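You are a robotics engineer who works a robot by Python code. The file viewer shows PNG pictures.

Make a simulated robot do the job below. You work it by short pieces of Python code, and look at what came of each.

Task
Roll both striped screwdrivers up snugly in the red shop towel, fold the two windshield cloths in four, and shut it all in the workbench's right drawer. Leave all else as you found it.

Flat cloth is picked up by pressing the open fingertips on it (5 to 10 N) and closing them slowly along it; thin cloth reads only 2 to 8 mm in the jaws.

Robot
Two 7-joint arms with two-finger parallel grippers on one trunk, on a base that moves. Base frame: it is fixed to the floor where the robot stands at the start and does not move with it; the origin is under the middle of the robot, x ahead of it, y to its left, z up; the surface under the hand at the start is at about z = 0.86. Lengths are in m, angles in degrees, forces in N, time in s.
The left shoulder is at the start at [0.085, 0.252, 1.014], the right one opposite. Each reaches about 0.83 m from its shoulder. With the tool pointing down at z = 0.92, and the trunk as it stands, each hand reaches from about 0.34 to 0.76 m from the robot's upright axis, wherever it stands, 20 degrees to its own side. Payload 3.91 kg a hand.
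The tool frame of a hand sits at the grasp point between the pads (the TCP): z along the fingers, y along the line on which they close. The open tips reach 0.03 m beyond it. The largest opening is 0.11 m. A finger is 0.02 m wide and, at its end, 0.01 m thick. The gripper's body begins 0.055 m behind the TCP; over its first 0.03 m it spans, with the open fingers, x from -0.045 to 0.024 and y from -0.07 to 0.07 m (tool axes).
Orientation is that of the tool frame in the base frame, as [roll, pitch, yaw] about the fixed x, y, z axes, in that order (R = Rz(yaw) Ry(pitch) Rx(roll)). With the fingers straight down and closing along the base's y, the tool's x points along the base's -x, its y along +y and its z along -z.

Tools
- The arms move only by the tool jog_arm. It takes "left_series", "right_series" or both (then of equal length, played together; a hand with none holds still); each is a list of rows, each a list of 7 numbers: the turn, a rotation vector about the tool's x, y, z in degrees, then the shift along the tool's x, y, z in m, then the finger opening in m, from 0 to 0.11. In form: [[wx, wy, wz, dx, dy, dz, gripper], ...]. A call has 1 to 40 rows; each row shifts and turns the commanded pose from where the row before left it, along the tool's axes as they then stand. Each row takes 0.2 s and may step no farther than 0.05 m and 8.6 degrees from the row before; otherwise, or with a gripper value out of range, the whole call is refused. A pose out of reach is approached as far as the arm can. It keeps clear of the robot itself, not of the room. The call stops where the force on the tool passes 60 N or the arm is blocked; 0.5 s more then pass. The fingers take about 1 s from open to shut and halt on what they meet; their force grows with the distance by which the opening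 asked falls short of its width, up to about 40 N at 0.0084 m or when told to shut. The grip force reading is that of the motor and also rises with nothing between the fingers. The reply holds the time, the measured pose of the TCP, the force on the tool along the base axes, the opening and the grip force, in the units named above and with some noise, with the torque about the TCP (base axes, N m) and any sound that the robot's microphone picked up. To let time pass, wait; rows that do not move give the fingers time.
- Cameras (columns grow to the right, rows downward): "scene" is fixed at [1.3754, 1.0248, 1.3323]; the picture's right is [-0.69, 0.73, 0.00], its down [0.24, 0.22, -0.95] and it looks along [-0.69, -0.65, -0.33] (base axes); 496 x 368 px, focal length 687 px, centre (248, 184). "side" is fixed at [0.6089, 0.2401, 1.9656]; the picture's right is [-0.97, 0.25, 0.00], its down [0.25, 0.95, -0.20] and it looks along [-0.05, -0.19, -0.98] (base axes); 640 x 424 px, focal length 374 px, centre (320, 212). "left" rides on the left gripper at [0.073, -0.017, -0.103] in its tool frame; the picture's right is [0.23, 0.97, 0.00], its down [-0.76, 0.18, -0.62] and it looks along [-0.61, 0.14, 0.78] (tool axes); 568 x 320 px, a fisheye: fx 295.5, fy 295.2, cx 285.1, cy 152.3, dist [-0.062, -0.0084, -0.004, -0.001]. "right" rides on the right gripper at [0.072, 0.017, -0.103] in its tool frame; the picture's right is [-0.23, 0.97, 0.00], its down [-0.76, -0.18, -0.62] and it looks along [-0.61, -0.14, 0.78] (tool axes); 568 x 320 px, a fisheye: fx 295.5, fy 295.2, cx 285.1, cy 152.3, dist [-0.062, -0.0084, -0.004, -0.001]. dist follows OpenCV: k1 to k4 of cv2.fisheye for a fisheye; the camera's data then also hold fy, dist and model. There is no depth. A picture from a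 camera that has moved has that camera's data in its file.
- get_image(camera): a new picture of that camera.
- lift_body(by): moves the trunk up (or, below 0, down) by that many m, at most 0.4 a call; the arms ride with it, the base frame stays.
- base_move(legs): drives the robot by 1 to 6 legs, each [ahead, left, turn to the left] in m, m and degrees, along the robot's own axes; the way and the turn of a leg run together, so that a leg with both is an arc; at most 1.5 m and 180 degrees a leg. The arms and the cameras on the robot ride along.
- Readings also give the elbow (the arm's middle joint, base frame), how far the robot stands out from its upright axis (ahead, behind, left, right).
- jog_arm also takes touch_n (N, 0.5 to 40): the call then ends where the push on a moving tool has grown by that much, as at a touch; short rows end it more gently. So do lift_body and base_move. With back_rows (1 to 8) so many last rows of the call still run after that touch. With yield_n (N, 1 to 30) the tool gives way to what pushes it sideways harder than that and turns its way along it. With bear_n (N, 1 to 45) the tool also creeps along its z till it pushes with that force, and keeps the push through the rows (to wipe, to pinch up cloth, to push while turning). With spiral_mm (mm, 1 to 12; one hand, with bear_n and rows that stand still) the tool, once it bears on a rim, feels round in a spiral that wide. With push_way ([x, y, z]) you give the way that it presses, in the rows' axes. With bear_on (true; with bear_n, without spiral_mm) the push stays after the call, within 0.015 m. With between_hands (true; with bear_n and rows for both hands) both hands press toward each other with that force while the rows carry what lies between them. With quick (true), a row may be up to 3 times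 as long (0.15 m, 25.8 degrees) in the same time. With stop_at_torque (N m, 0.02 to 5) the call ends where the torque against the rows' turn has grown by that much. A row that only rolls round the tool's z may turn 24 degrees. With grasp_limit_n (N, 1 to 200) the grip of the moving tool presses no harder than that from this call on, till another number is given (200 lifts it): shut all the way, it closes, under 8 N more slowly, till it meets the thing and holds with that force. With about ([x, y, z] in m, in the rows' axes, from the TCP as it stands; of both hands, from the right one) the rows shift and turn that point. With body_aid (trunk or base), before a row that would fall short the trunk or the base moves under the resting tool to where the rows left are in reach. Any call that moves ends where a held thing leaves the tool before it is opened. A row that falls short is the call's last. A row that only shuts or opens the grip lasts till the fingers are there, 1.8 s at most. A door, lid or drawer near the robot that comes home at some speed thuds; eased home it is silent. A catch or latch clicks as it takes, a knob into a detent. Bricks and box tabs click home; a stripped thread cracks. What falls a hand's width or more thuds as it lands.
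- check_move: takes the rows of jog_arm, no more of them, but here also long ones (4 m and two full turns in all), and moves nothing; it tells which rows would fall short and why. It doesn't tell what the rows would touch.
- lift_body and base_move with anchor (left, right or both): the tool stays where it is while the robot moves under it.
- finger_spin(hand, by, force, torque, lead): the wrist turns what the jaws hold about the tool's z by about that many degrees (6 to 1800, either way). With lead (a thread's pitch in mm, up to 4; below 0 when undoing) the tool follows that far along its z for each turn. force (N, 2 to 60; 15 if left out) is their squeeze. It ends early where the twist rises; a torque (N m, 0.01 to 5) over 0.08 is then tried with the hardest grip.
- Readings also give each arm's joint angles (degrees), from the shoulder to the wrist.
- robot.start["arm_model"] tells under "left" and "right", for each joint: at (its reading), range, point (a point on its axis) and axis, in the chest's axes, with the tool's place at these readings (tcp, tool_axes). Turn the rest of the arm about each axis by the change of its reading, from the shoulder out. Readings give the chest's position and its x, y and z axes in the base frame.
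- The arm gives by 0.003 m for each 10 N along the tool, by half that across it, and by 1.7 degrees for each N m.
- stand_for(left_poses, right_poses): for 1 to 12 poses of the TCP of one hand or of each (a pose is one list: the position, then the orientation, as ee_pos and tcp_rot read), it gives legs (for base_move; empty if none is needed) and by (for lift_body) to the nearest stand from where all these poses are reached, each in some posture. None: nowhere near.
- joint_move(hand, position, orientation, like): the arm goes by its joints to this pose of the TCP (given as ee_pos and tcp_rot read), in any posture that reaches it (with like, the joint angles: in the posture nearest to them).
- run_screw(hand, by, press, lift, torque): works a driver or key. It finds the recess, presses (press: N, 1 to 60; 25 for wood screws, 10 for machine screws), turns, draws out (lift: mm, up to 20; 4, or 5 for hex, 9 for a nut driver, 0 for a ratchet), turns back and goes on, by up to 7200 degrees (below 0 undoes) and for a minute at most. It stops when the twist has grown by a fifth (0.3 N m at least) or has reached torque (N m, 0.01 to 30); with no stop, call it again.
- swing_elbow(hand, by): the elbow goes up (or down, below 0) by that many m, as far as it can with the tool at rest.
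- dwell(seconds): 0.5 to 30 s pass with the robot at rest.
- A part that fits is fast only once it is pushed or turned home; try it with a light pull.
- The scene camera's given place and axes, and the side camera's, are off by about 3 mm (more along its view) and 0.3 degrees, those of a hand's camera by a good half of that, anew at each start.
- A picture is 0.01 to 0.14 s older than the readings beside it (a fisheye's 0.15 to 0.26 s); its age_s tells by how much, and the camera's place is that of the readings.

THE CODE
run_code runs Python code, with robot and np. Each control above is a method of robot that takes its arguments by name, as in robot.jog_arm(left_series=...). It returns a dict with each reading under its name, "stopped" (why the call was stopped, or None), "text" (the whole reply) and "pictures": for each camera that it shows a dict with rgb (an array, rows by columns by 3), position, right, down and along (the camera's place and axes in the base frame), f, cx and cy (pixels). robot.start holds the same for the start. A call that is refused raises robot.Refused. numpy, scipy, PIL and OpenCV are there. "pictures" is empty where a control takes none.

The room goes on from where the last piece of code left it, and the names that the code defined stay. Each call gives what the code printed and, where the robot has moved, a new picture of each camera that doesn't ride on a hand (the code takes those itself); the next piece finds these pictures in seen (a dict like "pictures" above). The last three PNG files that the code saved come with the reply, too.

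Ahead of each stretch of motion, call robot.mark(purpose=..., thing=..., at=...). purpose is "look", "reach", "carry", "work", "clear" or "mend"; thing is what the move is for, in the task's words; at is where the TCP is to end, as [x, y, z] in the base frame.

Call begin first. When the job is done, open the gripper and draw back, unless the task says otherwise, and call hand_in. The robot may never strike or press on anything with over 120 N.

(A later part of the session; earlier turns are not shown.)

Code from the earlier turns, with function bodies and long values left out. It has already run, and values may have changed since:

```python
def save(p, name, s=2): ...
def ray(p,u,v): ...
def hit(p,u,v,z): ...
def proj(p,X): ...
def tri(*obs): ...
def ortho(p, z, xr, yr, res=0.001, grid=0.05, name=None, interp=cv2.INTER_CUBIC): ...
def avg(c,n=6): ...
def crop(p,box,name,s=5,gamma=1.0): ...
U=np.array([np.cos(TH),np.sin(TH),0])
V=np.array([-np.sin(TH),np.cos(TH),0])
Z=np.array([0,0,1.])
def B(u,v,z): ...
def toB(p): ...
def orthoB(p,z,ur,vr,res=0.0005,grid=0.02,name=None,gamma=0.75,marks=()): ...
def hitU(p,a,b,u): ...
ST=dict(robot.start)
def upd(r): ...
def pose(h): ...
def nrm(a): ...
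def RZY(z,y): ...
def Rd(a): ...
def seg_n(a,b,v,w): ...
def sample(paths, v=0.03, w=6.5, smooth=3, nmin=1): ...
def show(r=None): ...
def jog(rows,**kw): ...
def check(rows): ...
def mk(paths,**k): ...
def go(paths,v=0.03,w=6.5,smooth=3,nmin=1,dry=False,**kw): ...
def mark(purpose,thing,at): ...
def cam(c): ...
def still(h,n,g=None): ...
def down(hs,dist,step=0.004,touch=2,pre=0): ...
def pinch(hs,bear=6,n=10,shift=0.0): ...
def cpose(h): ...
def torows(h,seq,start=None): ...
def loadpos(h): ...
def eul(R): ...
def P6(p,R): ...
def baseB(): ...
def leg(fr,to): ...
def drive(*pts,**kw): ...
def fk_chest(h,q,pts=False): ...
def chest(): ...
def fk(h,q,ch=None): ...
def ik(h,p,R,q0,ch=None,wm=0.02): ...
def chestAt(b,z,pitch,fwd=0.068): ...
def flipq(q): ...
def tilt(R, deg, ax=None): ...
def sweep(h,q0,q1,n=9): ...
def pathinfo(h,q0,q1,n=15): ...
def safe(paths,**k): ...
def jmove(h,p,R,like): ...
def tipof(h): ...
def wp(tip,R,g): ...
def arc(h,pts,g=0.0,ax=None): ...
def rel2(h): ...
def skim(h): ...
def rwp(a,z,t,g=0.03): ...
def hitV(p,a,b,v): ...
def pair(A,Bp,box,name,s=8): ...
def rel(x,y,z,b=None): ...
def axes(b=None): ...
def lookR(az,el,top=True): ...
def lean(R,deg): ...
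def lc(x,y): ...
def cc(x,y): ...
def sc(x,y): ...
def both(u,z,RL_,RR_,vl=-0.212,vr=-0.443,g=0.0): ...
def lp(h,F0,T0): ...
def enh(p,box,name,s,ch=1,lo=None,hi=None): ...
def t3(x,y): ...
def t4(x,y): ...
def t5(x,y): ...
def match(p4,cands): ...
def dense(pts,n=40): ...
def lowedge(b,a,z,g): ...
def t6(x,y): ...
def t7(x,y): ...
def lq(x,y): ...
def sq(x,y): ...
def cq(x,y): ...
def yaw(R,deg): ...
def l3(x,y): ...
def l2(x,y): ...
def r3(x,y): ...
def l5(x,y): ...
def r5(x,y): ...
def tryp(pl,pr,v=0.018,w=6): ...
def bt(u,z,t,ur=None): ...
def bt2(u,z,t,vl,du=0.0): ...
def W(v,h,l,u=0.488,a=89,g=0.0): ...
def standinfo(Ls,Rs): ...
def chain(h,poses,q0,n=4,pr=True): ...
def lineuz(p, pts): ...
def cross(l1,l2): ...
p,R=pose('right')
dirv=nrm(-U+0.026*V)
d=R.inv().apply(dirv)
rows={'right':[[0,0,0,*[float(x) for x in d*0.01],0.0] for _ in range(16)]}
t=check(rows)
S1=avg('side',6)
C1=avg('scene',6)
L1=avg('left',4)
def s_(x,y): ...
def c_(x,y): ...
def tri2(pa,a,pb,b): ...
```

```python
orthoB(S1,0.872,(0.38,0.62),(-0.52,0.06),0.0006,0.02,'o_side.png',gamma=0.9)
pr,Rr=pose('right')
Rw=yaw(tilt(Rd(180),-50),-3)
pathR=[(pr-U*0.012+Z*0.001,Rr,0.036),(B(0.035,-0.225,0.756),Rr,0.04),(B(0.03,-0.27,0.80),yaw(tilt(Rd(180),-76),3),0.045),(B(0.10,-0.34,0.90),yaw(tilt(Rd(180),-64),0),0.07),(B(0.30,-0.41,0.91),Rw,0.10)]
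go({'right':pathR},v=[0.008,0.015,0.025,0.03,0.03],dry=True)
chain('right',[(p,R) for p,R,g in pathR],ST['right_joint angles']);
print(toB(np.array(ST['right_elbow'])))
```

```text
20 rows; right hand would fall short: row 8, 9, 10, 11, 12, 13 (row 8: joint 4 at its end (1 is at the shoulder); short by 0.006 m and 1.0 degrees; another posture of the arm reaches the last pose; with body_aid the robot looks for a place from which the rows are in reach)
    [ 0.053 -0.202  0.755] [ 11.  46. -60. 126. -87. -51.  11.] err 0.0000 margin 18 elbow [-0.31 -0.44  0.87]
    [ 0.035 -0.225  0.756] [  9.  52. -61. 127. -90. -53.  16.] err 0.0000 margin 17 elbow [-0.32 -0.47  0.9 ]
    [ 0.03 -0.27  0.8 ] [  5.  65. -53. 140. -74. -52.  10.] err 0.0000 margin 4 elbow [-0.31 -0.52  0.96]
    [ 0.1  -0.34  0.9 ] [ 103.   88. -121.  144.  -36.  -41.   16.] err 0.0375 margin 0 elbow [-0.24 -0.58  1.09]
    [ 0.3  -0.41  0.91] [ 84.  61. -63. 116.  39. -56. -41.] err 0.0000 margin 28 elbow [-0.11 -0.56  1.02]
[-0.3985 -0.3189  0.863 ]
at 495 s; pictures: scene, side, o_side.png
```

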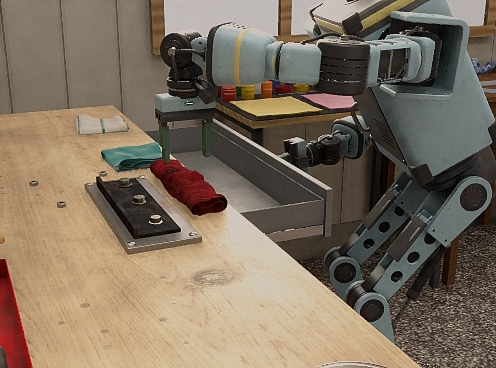

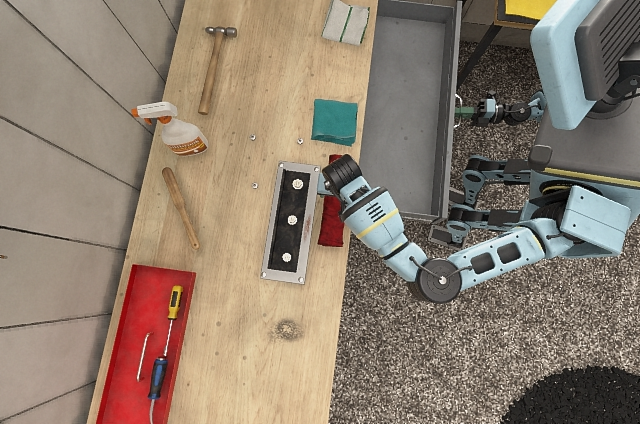

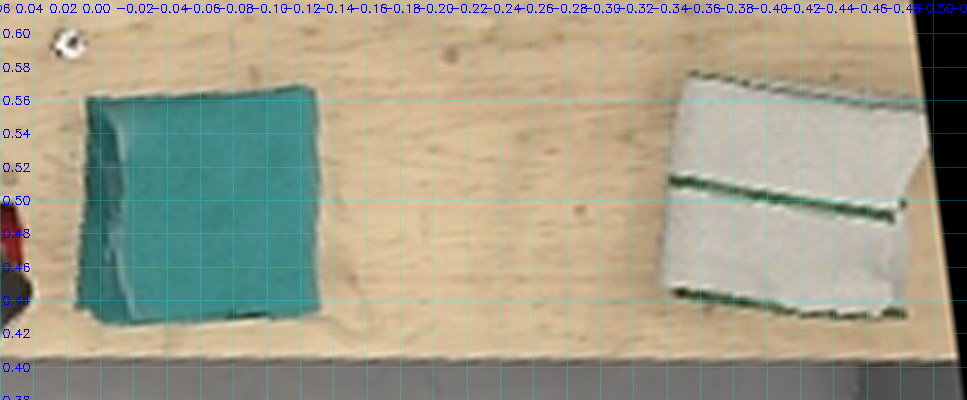

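```python
def RR(t,y=0): return yaw(tilt(Rd(180),t),y)
Rw=RR(-50,-6)
pathR=[(pr-U*0.012+Z*0.001,Rr,0.036),(B(0.033,-0.222,0.756),Rr,0.04),(B(0.03,-0.27,0.82),RR(-93,3),0.04),(B(0.09,-0.34,0.89),RR(-97,3),0.04),(B(0.19,-0.385,0.925),RR(-82,0),0.06),(B(0.31,-0.40,0.905),Rw,0.10)]
go({'right':pathR},v=[0.008,0.015,0.025,0.03,0.03,0.03],dry=True)
chain('right',[(p,R) for p,R,g in pathR],ST['right_joint angles']);
# clearance of the hand's outline to the drawer's front panel and bar (u-z plane)
def outline(p,R,g):
    pts=[]
    for y in (-1,1):
        for zz,yy in ((0.03,g/2),(0.03,g/2+0.01),(0,g/2+0.018),(-0.055,g/2+0.02),(-0.055,0.07),(-0.085,0.07),(-0.1,0.05),(-0.15,0.045),(-0.2,0.05)):
            pts.append(toB(p+R.apply([0,y*yy,zz])))
    return np.array(pts)
def boxd(P,u0,u1,z0,z1):
    du=np.maximum(np.maximum(u0-P[:,0],P[:,0]-u1),0); dz=np.maximum(np.maximum(z0-P[:,2],P[:,2]-z1),0); return np.hypot(du,dz).min()
def clear(h,path,**k):
    s=sample({h:path},**k)[h]
    for p,R,g in s:
        P=outline(p,R,g); print(toB(p).round(3),'panel %.3f wall %.3f floor %.3f top %.3f'%(boxd(P,0.10,0.116,0.69,0.808),boxd(P,0.116,0.13,0.70,0.781),boxd(P,0.13,0.6,0.70,0.712),boxd(P,0.40,0.9,0.82,0.86)))
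clear('right',pathR,v=[0.008,0.015,0.025,0.03,0.03,0.03])
```

```text
22 rows; every row is in reach
    [ 0.053 -0.202  0.755] [ 11.  46. -60. 126. -87. -51.  11.] err 0.0000 margin 18 elbow [-0.31 -0.44  0.87]
    [ 0.033 -0.222  0.756] [  9.  51. -61. 127. -90. -54.  16.] err 0.0000 margin 17 elbow [-0.32 -0.47  0.9 ]
    [ 0.03 -0.27  0.82] [ 10.  64. -60. 133. -98. -60.  27.] err 0.0000 margin 11 elbow [-0.31 -0.51  0.95]
    [ 0.09 -0.34  0.89] [  9.  75. -41. 138. -87. -54.  34.] err 0.0000 margin 6 elbow [-0.29 -0.55  1.01]
    [ 0.19  -0.385  0.925] [ 47.  78. -52. 137. -35. -43.  10.] err 0.0000 margin 7 elbow [-0.23 -0.57  1.04]
    [ 0.31  -0.4    0.905] [ 87.  58. -67. 115.  35. -59. -36.] err 0.0000 margin 29 elbow [-0.09 -0.55  1.02]
[ 0.063 -0.202  0.754] panel 0.006 wall 0.022 floor 0.046 top 0.311
[ 0.057 -0.204  0.755] panel 0.010 wall 0.026 floor 0.049 top 0.314
[ 0.048 -0.208  0.755] panel 0.019 wall 0.035 floor 0.057 top 0.321
[ 0.04  -0.217  0.759] panel 0.027 wall 0.043 floor 0.065 top 0.329
[ 0.034 -0.23   0.768] panel 0.033 wall 0.050 floor 0.073 top 0.334
[ 0.032 -0.243  0.784] panel 0.037 wall 0.055 floor 0.081 top 0.337
[ 0.032 -0.258  0.804] panel 0.038 wall 0.054 floor 0.092 top 0.339
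[ 0.037 -0.274  0.822] panel 0.032 wall 0.050 floor 0.102 top 0.333
[ 0.047 -0.29   0.84 ] panel 0.021 wall 0.048 floor 0.112 top 0.321
[ 0.062 -0.308  0.858] panel 0.023 wall 0.054 floor 0.124 top 0.305
[ 0.078 -0.325  0.875] panel 0.034 wall 0.065 floor 0.133 top 0.289
[ 0.097 -0.34   0.889] panel 0.042 wall 0.071 floor 0.131 top 0.271
[ 0.119 -0.353  0.9  ] panel 0.038 wall 0.067 floor 0.132 top 0.250
[ 0.144 -0.364  0.909] panel 0.034 wall 0.065 floor 0.135 top 0.227
[ 0.169 -0.375  0.917] panel 0.044 wall 0.072 floor 0.142 top 0.205
[ 0.194 -0.383  0.921] panel 0.054 wall 0.080 floor 0.149 top 0.184
[ 0.217 -0.388  0.92 ] panel 0.067 wall 0.088 floor 0.155 top 0.164
[ 0.241 -0.391  0.917] panel 0.077 wall 0.097 floor 0.149 top 0.143
[ 0.264 -0.394  0.913] panel 0.091 wall 0.109 floor 0.140 top 0.118
[ 0.287 -0.397  0.909] panel 0.109 wall 0.124 floor 0.134 top 0.094
[ 0.302 -0.399  0.906] panel 0.122 wall 0.135 floor 0.130 top 0.080
[ 0.31  -0.4    0.905] panel 0.129 wall 0.141 floor 0.128 top 0.073
at 495 s; pictures: scene, side
```

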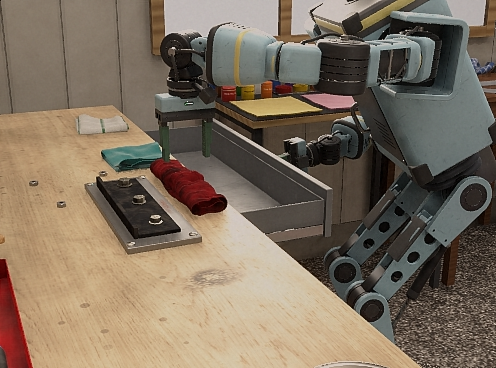

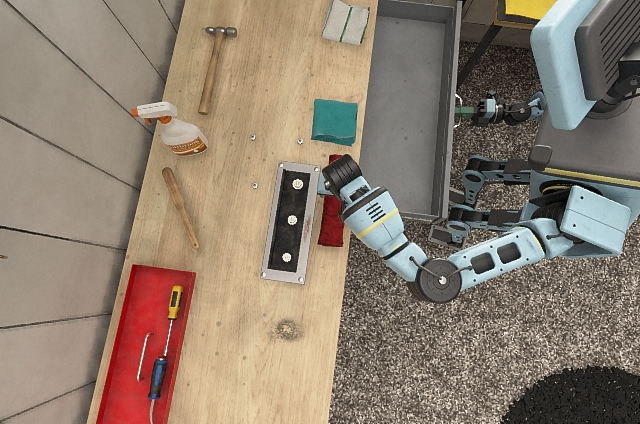

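```python
mark('clear',"workbench's right drawer",B(0.31,-0.40,0.905))
r=jog({'right':[[0,0,0,0,0,0,0.036]]})
pr,Rr=pose('right'); pl,Rl=pose('left')
pathR=[(pr-U*0.02,Rr,0.036),(B(0.026,-0.222,0.756),Rr,0.036),(B(0.025,-0.275,0.82),RR(-93,3),0.036),(B(0.085,-0.345,0.892),RR(-97,3),0.04),(B(0.19,-0.39,0.925),RR(-82,0),0.06),(B(0.31,-0.405,0.905),Rw,0.10)]
gl=B(0.4535,0.19,0.897)
pathL=[(pl,Rl,0.076)]*3+[(pl+(gl-pl)*0.2,Rd(-1),0.078),(pl+(gl-pl)*0.65,Rd(-1),0.078),(gl,Rd(-1),0.078)]
mark('reach','red shop towel roll',gl)
r=safe({'right':pathR,'left':pathL},v=[0.008,0.015,0.025,0.03,0.03,0.028])
if r:
    L1=avg('left',4); save(L1,'L.png',2); R1=avg('right',4); save(R1,'R.png',2)
```

```text
left B [0.4533 0.1902 0.8977] z [ 0.   -0.01 -1.  ] y [ 1.   -0.02  0.  ] F [0.1 0.6 0.4] op 0.0775 gf 0.1 q [116.4, 49.6, -91.7, 83.7, 89.1, -86.2, -41.6]
right B [ 0.3064 -0.4058  0.9038] z [ 0.76 -0.08 -0.65] y [-0.64  0.07 -0.76] F [0.  0.2 0.1] op 0.1 gf 0.1 q [71.4, 54.0, -47.1, 115.3, 34.8, -64.0, -45.9]
t 501.2 base B [-0.1937  0.0177] head -15.3 chest [-0.1436  0.0017  1.1254] stopped None
at 501 s; pictures: scene, side, L.png, R.png
```

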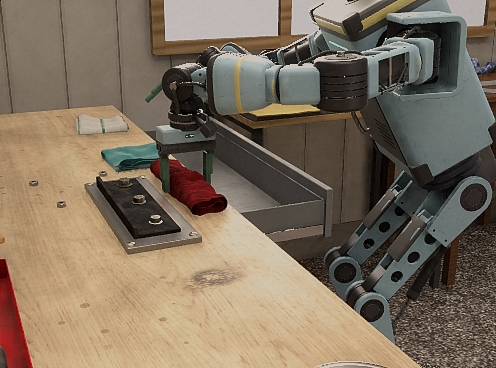

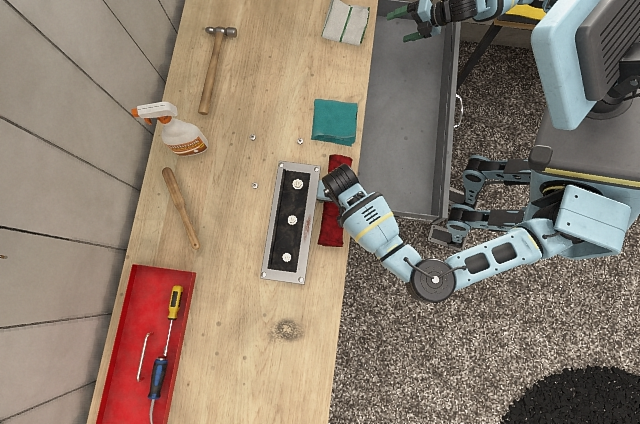

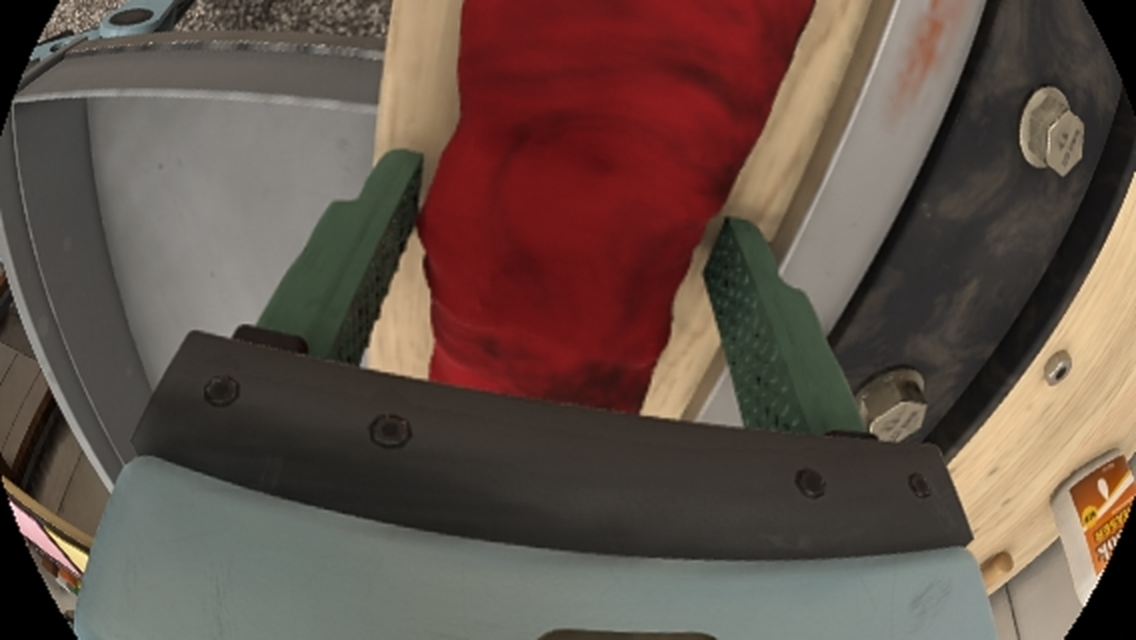

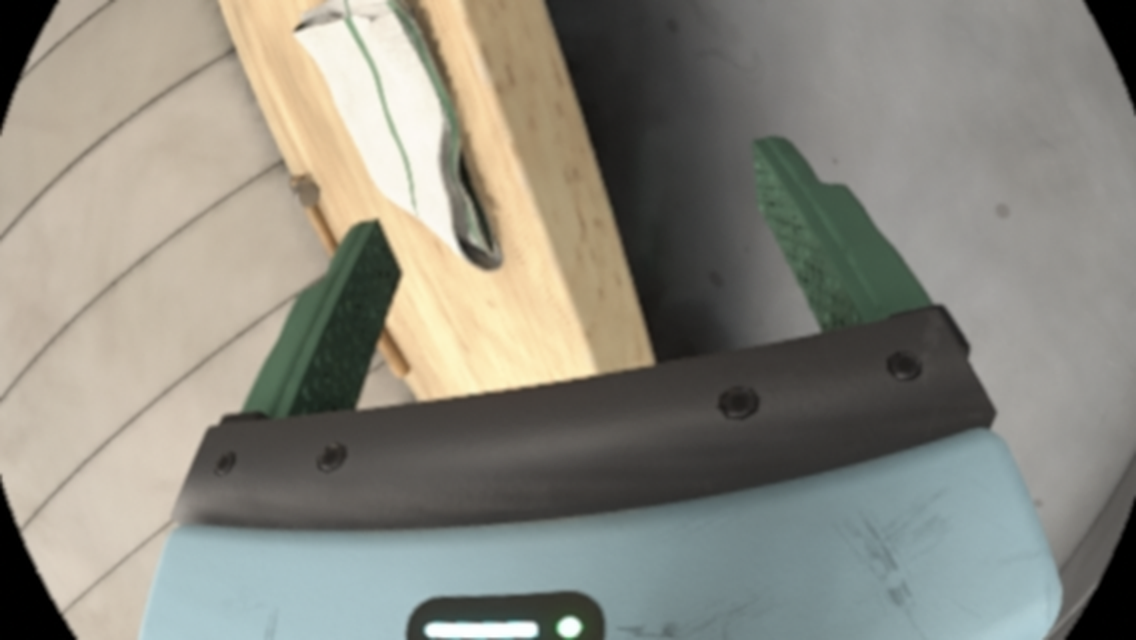

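```python
r=jog({'left':[[0,0,0,0,0,-0.0+0.001,0.0775]][:0]+[[0,0,0,0,0,0,0.03]]},grasp_limit_n=22); show(r)
if 0.04<ST['left_opening']<0.056:
    pl,Rl=pose('left')
    mark('carry','red shop towel roll',B(0.25,0.0,0.75))
    r=safe({'left':[(pl+Z*0.02,Rl,0.03),(B(0.447,0.18,0.975),tilt(Rd(-1),-8),0.03)]},v=[0.007,0.014])
    L1=avg('left',3); save(L1,'L.png',2); C1=avg('scene',3); crop(C1,(110,90,290,240),'c.png',6,0.7)
    R1=avg('right',2); save(R1,'R.png',2)
```

```text
left B [0.4532 0.19   0.8975] z [ 0. -0. -1.] y [ 1.   -0.02  0.  ] F [-0.   0.3  0.5] op 0.0475 gf 19.3 q [116.4, 49.6, -91.7, 83.8, 88.9, -86.3, -41.5]
right B [ 0.3066 -0.4057  0.9037] z [ 0.76 -0.08 -0.65] y [-0.65  0.07 -0.76] F [0.1 0.  0. ] op 0.1 gf 0.1 q [71.6, 53.9, -47.2, 115.3, 34.5, -64.4, -46.1]
t 502.9 base B [-0.1937  0.0177] head -15.3 chest [-0.1435  0.0018  1.1254] stopped None
left B [0.4478 0.1793 0.9753] z [ 0.14  0.01 -0.99] y [ 0.99 -0.02  0.14] F [ 0.4  0.5 -1.7] op 0.0475 gf 18.7 q [124.1, 51.5, -89.7, 91.8, 86.8, -90.3, -35.6]
right B [ 0.3068 -0.4058  0.9036] z [ 0.76 -0.08 -0.65] y [-0.65  0.07 -0.76] F [0.1 0.  0. ] op 0.1 gf 0.0 q [71.6, 53.9, -47.2, 115.3, 34.5, -64.4, -46.1]
t 505.2 base B [-0.1937  0.0177] head -15.3 chest [-0.1432  0.0018  1.125 ] stopped None
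at 507 s; pictures: scene, side, L.png, c.png, R.png
```

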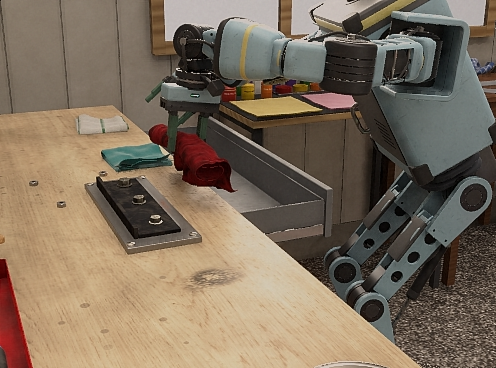

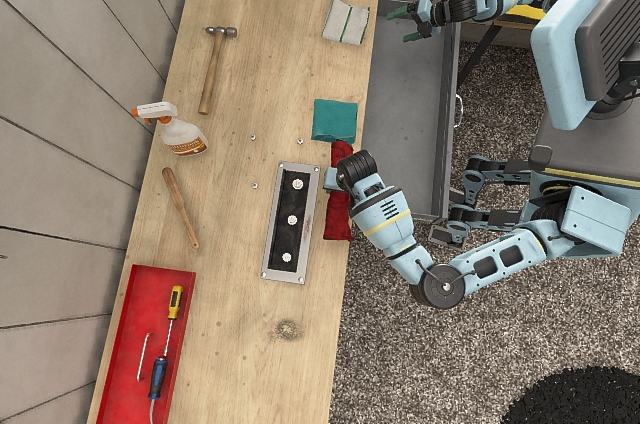

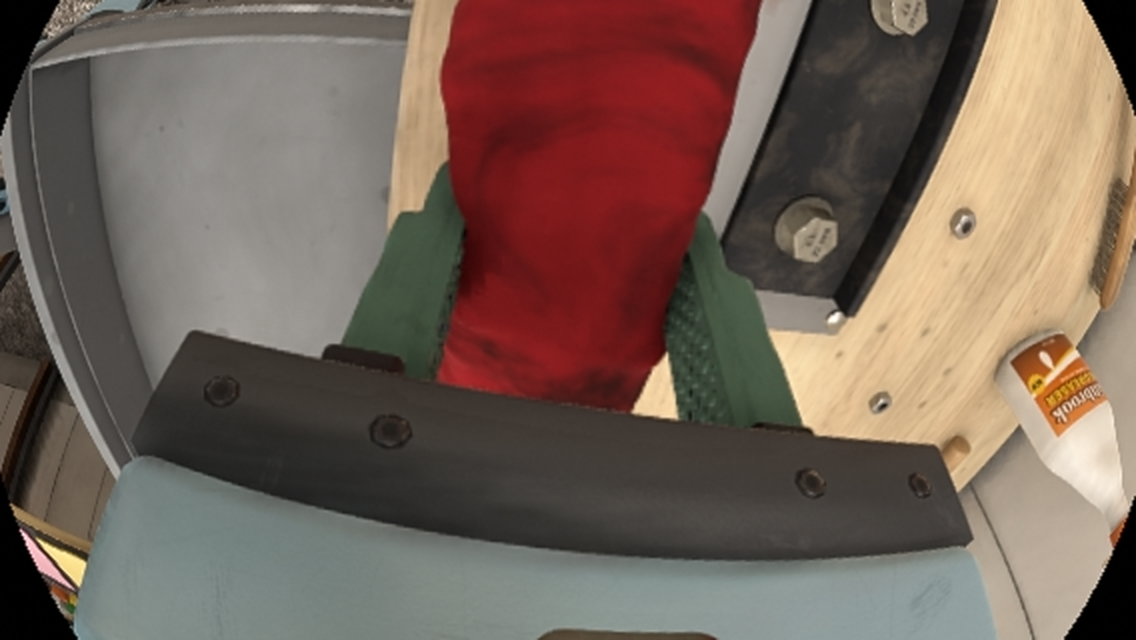

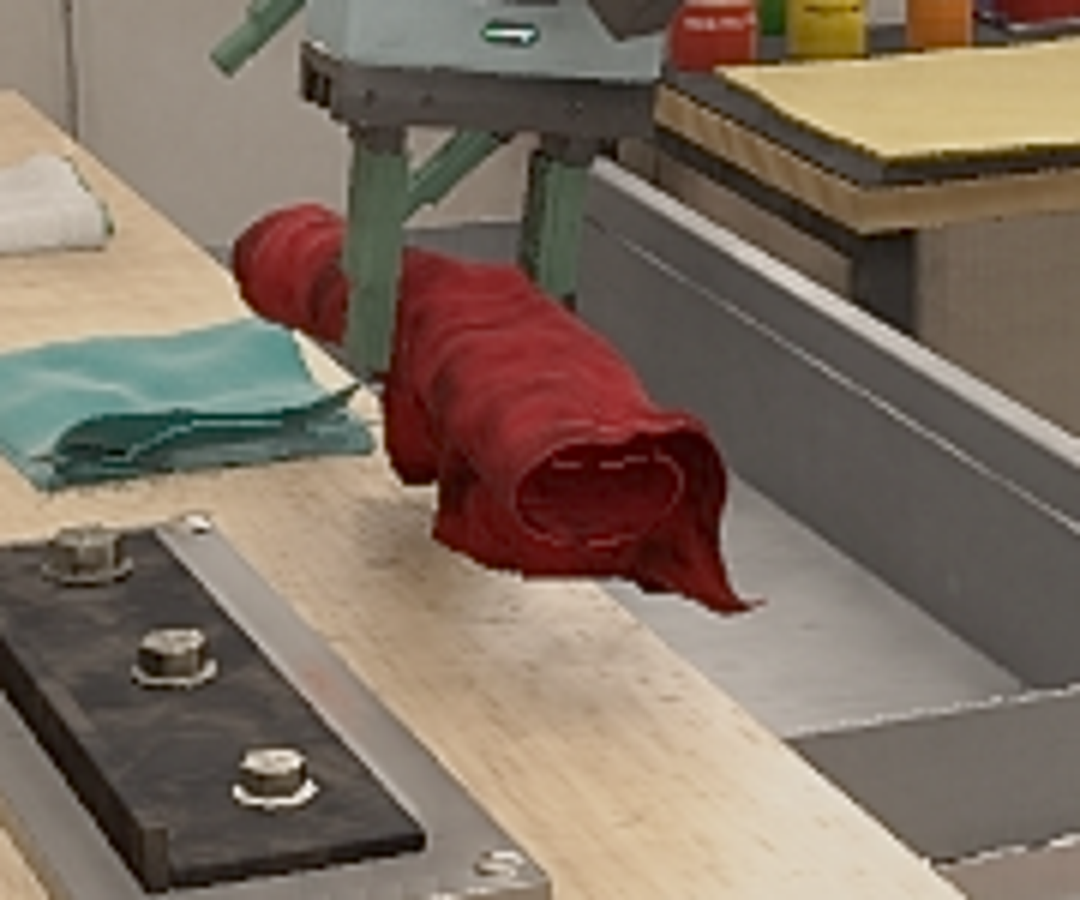

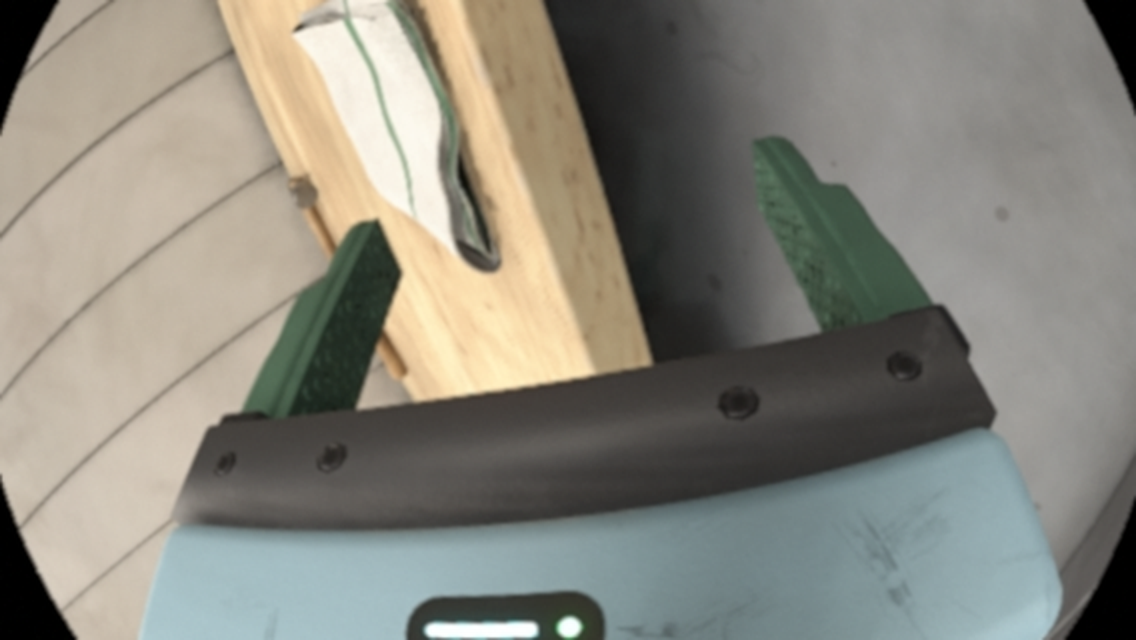

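```python
ZF=0.712
def rw(u,h,t,v=-0.005,g=0.03):
    R=tilt(Rd(-1),t); c=B(u,v,ZF+h); return (c-0.018*R.apply([0,0,1]),R,g)
pathRoll=[rw(0.41,0.255,-18,0.10),rw(0.355,0.225,-32,0.015),rw(0.337,0.165,-42),rw(0.335,0.105,-45),rw(0.330,0.080,-46),rw(0.312,0.062,-46),rw(0.290,0.050,-42),rw(0.268,0.041,-32),rw(0.255,0.033,-16),rw(0.250,0.028,-2)]
vv=[0.022,0.022,0.02,0.018,0.012,0.009,0.009,0.009,0.008,0.008]
go({'left':pathRoll},v=vv,w=4,dry=True)
clear('left',pathRoll,v=vv,w=4)
```

```text
36 rows; every row is in reach
[0.444 0.173 0.976] panel 0.328 wall 0.336 floor 0.231 top 0.083
[0.437 0.16  0.977] panel 0.322 wall 0.330 floor 0.231 top 0.083
[0.427 0.142 0.98 ] panel 0.312 wall 0.321 floor 0.233 top 0.085
[0.417 0.123 0.982] panel 0.302 wall 0.312 floor 0.234 top 0.086
[0.406 0.104 0.981] panel 0.291 wall 0.301 floor 0.233 top 0.086
[0.395 0.086 0.978] panel 0.277 wall 0.288 floor 0.230 top 0.084
[0.383 0.069 0.973] panel 0.261 wall 0.272 floor 0.223 top 0.080
[0.371 0.052 0.966] panel 0.244 wall 0.256 floor 0.216 top 0.078
[0.36  0.035 0.96 ] panel 0.228 wall 0.240 floor 0.210 top 0.077
[0.349 0.021 0.95 ] panel 0.211 wall 0.222 floor 0.200 top 0.074
[0.341 0.011 0.937] panel 0.192 wall 0.203 floor 0.186 top 0.068
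[0.335 0.005 0.92 ] panel 0.172 wall 0.182 floor 0.169 top 0.057
[ 0.329 -0.001  0.902] panel 0.155 wall 0.162 floor 0.151 top 0.048
[ 0.326 -0.004  0.884] panel 0.137 wall 0.145 floor 0.133 top 0.040
[ 0.324 -0.005  0.867] panel 0.123 wall 0.131 floor 0.116 top 0.037
[ 0.323 -0.005  0.849] panel 0.111 wall 0.116 floor 0.098 top 0.038
[ 0.322 -0.005  0.833] panel 0.103 wall 0.104 floor 0.082 top 0.039
[ 0.32  -0.005  0.819] panel 0.097 wall 0.094 floor 0.069 top 0.041
[ 0.317 -0.005  0.809] panel 0.092 wall 0.085 floor 0.058 top 0.046
[ 0.312 -0.005  0.8  ] panel 0.086 wall 0.078 floor 0.050 top 0.054
[ 0.306 -0.005  0.794] panel 0.077 wall 0.070 floor 0.043 top 0.062
[ 0.3   -0.005  0.788] panel 0.069 wall 0.062 floor 0.037 top 0.071
[ 0.292 -0.005  0.783] panel 0.063 wall 0.054 floor 0.032 top 0.080
[ 0.285 -0.005  0.779] panel 0.059 wall 0.047 floor 0.028 top 0.089
[ 0.277 -0.005  0.775] panel 0.052 wall 0.040 floor 0.024 top 0.099
[ 0.269 -0.005  0.772] panel 0.046 wall 0.036 floor 0.021 top 0.108
[ 0.263 -0.005  0.77 ] panel 0.041 wall 0.034 floor 0.019 top 0.109
[ 0.258 -0.005  0.768] panel 0.039 wall 0.036 floor 0.017 top 0.108
[ 0.255 -0.005  0.766] panel 0.039 wall 0.038 floor 0.016 top 0.106
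[ 0.253 -0.005  0.764] panel 0.042 wall 0.039 floor 0.015 top 0.102
[ 0.251 -0.005  0.763] panel 0.045 wall 0.040 floor 0.015 top 0.099
[ 0.25  -0.005  0.762] panel 0.050 wall 0.043 floor 0.015 top 0.095
[ 0.25  -0.005  0.76 ] panel 0.055 wall 0.047 floor 0.015 top 0.091
[ 0.25  -0.005  0.759] panel 0.058 wall 0.051 floor 0.015 top 0.087
[ 0.249 -0.005  0.758] panel 0.060 wall 0.054 floor 0.015 top 0.084
[ 0.249 -0.005  0.758] panel 0.062 wall 0.056 floor 0.015 top 0.083
at 507 s; pictures: scene, side
```

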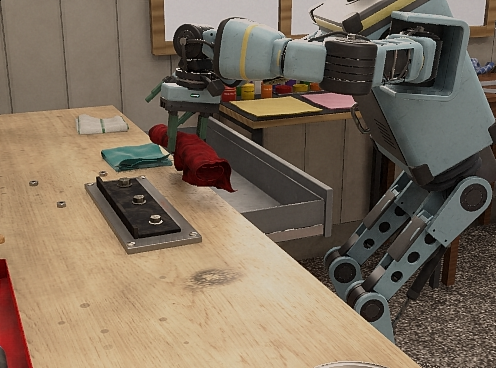

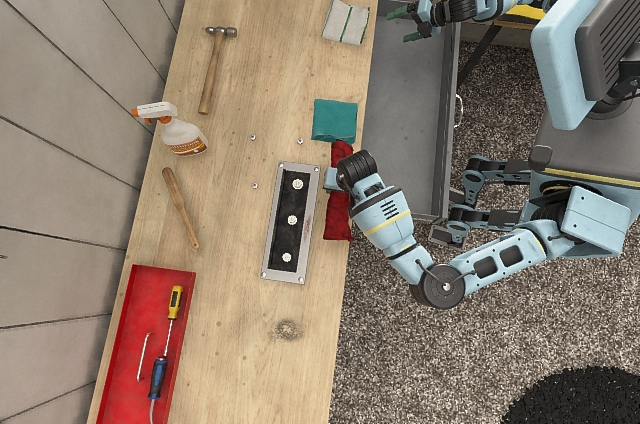

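```python
r=safe({'left':pathRoll[:5]},v=vv[:5],w=4)
if r:
    C1=avg('scene',3); crop(C1,(150,110,350,270),'c.png',5,0.7)
    S1=avg('side',3); crop(S1,(330,80,490,250),'s.png',6,0.8)
    L1=avg('left',2); save(L1,'L.png',2)
```

```text
left B [ 0.3161 -0.0045  0.8044] z [ 0.72 -0.   -0.69] y [ 0.69 -0.02  0.72] F [ 0.7  0.2 -1.2] op 0.0469 gf 19.9 q [108.0, 24.9, -112.6, 117.0, 26.5, -91.9, 28.3]
right B [ 0.3067 -0.4057  0.9037] z [ 0.76 -0.08 -0.65] y [-0.65  0.07 -0.76] F [ 0.1 -0.1  0. ] op 0.1 gf 0.0 q [71.6, 53.9, -47.2, 115.4, 34.5, -64.4, -46.1]
t 511.2 base B [-0.1937  0.0177] head -15.3 chest [-0.1432  0.0018  1.1249] stopped None
at 511 s; pictures: scene, side, c.png, s.png, L.png
```

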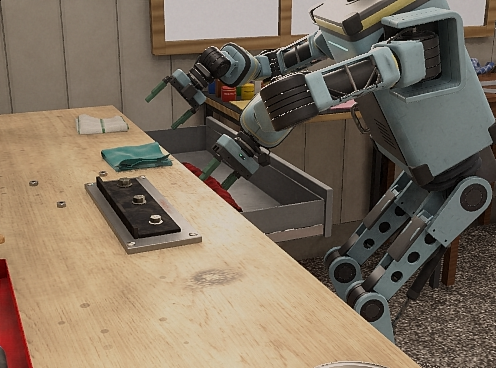

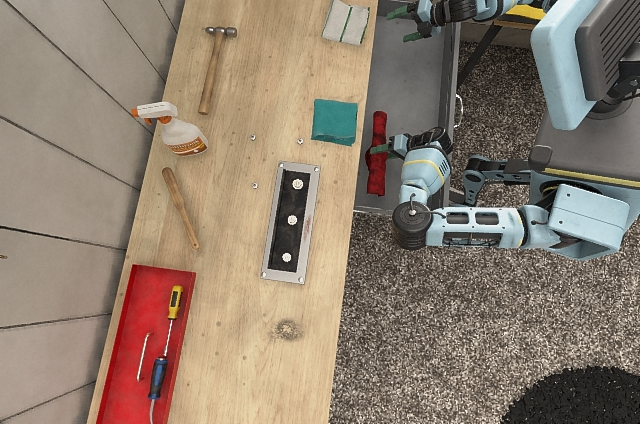

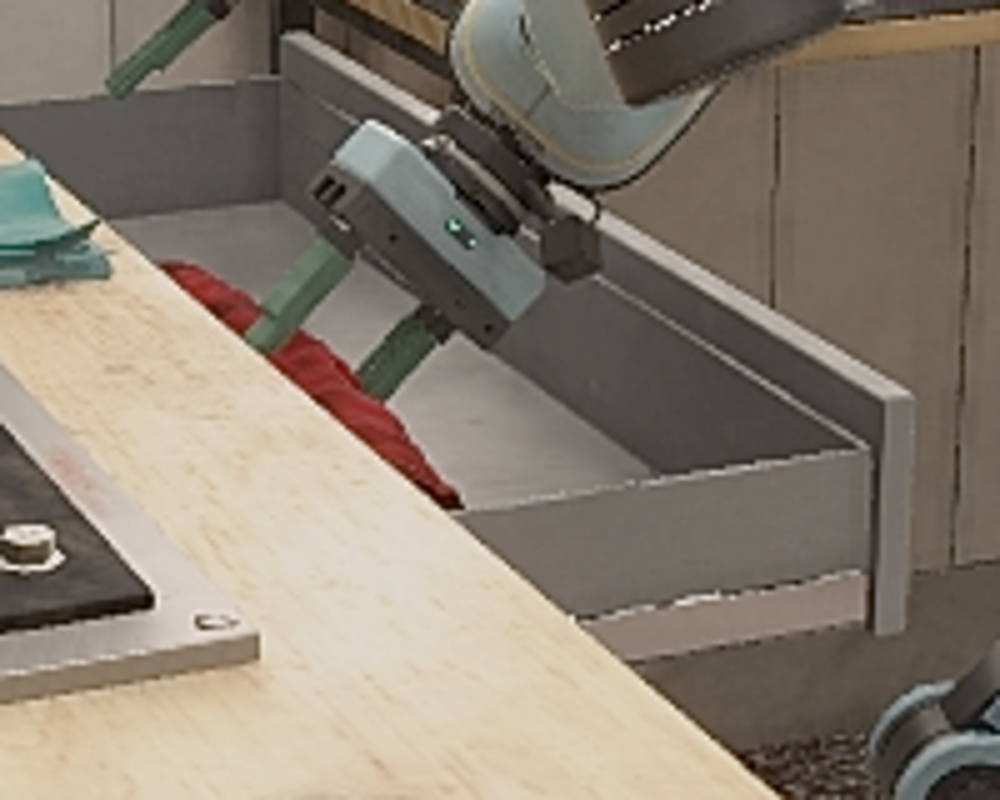

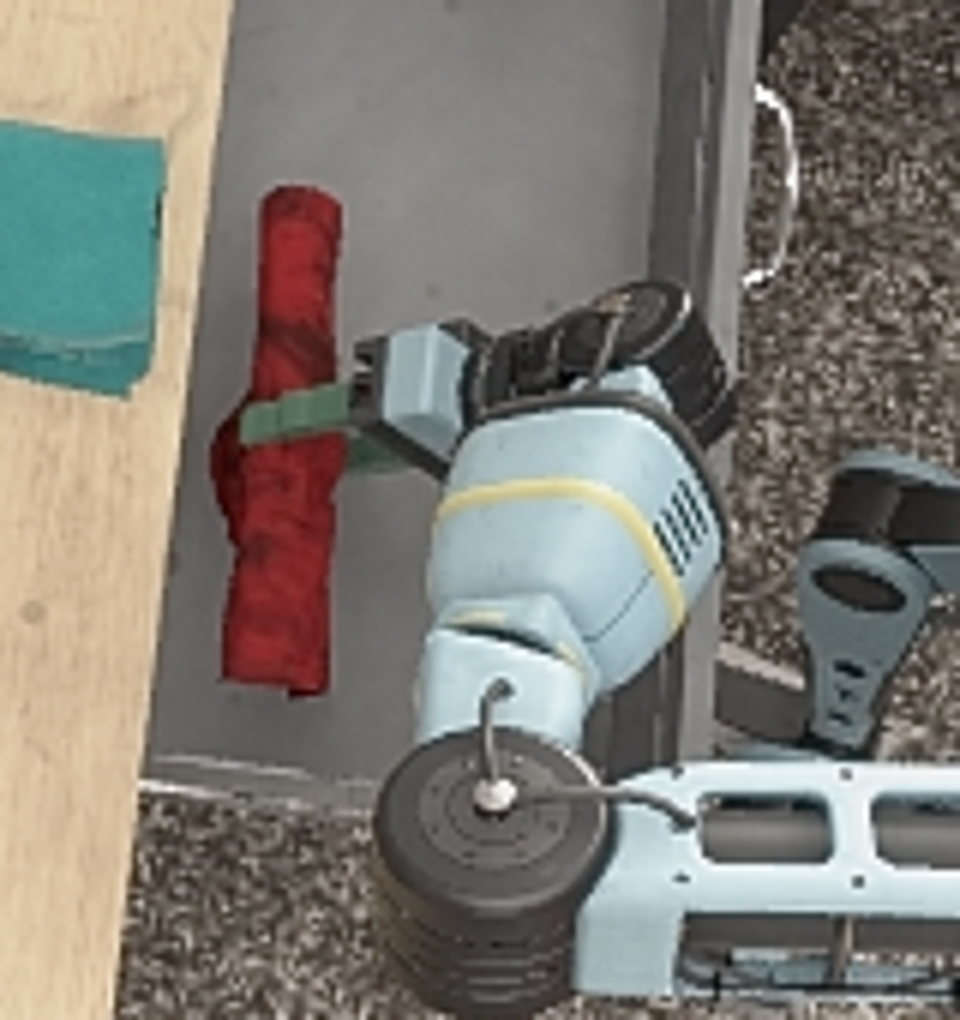

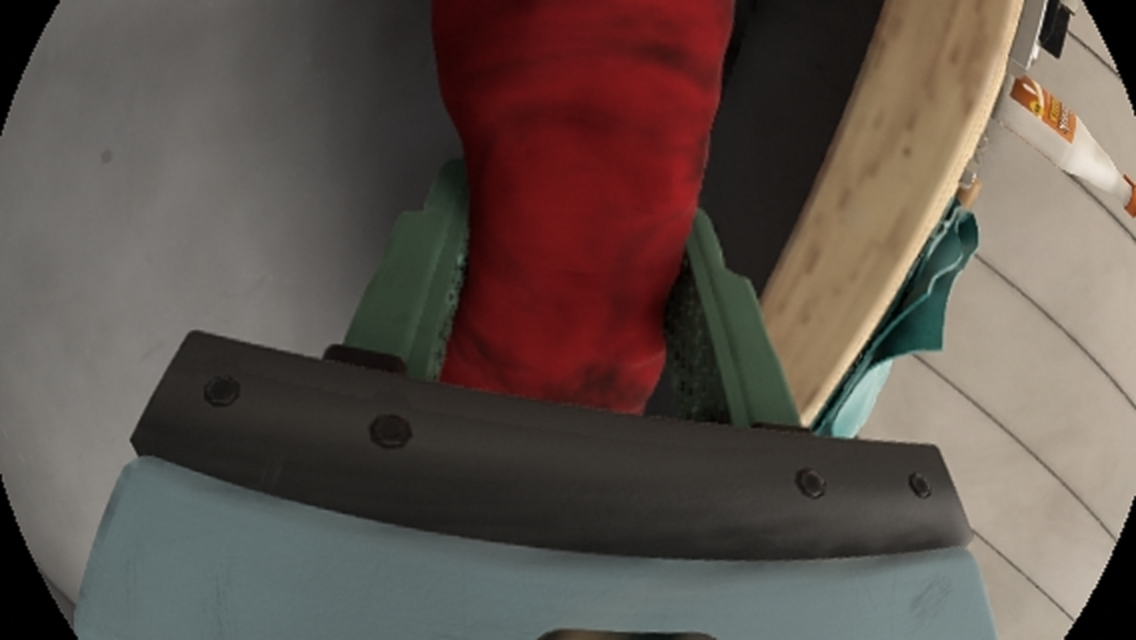

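```python
r=safe({'left':pathRoll[5:]},v=vv[5:],w=4)
if r:
    if ST['left_wrist_force'][2]<0.3:
        r=down(['left'],0.021,step=0.003,touch=2.5)
    C1=avg('scene',3); crop(C1,(150,110,350,270),'c.png',5,0.7)
    S1=avg('side',3); crop(S1,(330,80,490,250),'s.png',6,0.8)
    L1=avg('left',2); save(L1,'L.png',2)
```

```text
left B [ 0.2494 -0.0047  0.7582] z [ 0.03 -0.   -1.  ] y [ 1.   -0.02  0.03] F [ 0.2  0.4 -1.4] op 0.0469 gf 19.0 q [102.5, 28.9, -100.8, 108.3, 68.3, -77.3, 7.5]
right B [ 0.3067 -0.4057  0.9036] z [ 0.76 -0.08 -0.65] y [-0.65  0.07 -0.76] F [0.1 0.  0. ] op 0.1 gf 0.1 q [71.6, 53.9, -47.2, 115.3, 34.5, -64.4, -46.1]
t 515.3 base B [-0.1937  0.0177] head -15.3 chest [-0.1433  0.0017  1.1252] stopped None
left B [ 0.2497 -0.0049  0.7472] z [ 0.03 -0.   -1.  ] y [ 1.   -0.02  0.03] F [ 0.1  0.5 -1.3] op 0.0469 gf 19.2 q [101.3, 28.5, -101.2, 107.1, 67.1, -76.5, 7.1]
right B [ 0.3066 -0.4058  0.9036] z [ 0.76 -0.08 -0.65] y [-0.65  0.07 -0.76] F [0.1 0.  0.1] op 0.1 gf 0.0 q [71.6, 53.9, -47.2, 115.3, 34.5, -64.4, -46.1]
t 517.0 base B [-0.1937  0.0177] head -15.3 chest [-0.1435  0.0018  1.1252] stopped stopped in row 6 (left hand): the force on the tool changed by as much as was asked; the commanded pose now lies on the row's line, as far along as the tool got
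at 517 s; pictures: scene, side, c.png, s.png, L.png
```

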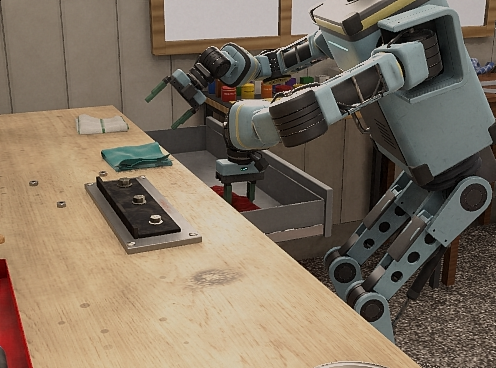

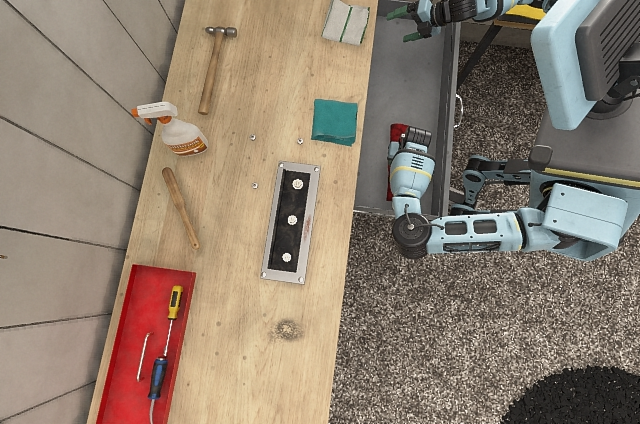

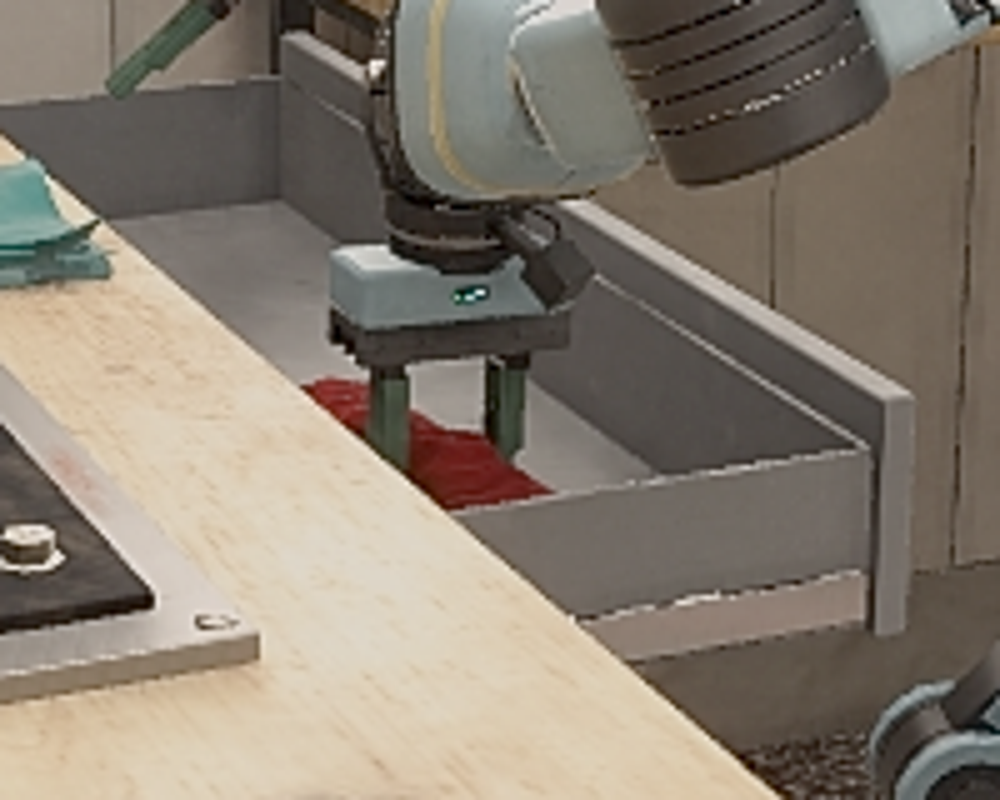

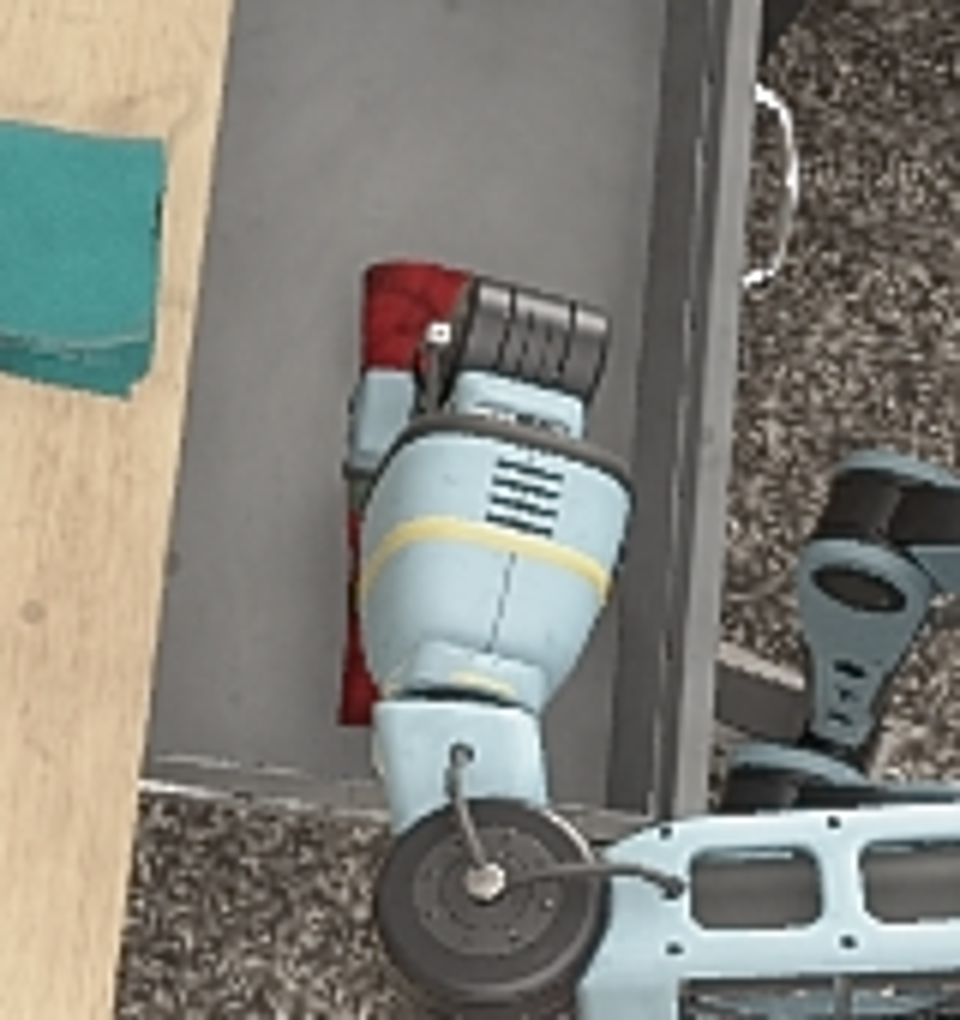

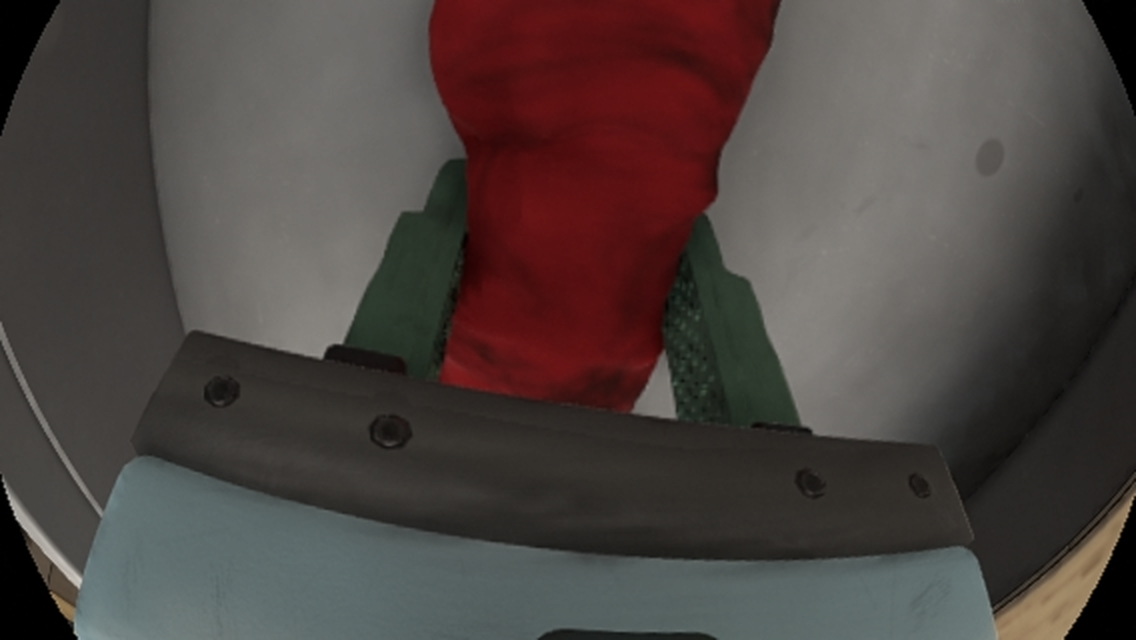

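```python
pl,Rl=pose('left')
def RL(t,y=0): return yaw(tilt(Rd(0),t),y)
mark('clear','red shop towel roll',B(0.31,-0.06,0.905))
r=jog({'left':[[0,0,0,0,0,0,g] for g in (0.052,0.062,0.075,0.09)]},grasp_limit_n=200)
r=safe({'left':[(pl+Z*0.05,Rl,0.095),(B(0.27,-0.03,0.86),RL(-22,1),0.10),(B(0.31,-0.06,0.905),RL(-50,2),0.10)]},v=[0.014,0.025,0.025])
if r:
    C1=avg('scene',3); crop(C1,(150,110,350,270),'c.png',5,0.7)
    S1=avg('side',3); crop(S1,(330,80,490,250),'s.png',6,0.8)
    L1=avg('left',4); save(L1,'L.png',2)
```

```text
left B [ 0.3103 -0.0614  0.9049] z [ 0.77  0.03 -0.64] y [0.64 0.02 0.77] F [0.3 0.4 0.6] op 0.0987 gf 0.0 q [119.0, 14.9, -106.7, 115.8, 39.8, -101.2, 30.3]
right B [ 0.3066 -0.4058  0.9038] z [ 0.76 -0.08 -0.65] y [-0.64  0.07 -0.76] F [ 0.1 -0.1  0. ] op 0.1 gf 0.0 q [71.6, 53.9, -47.2, 115.3, 34.5, -64.4, -46.1]
t 522.0 base B [-0.1937  0.0177] head -15.3 chest [-0.1436  0.0017  1.1253] stopped None
at 522 s; pictures: scene, side, c.png, s.png, L.png
```

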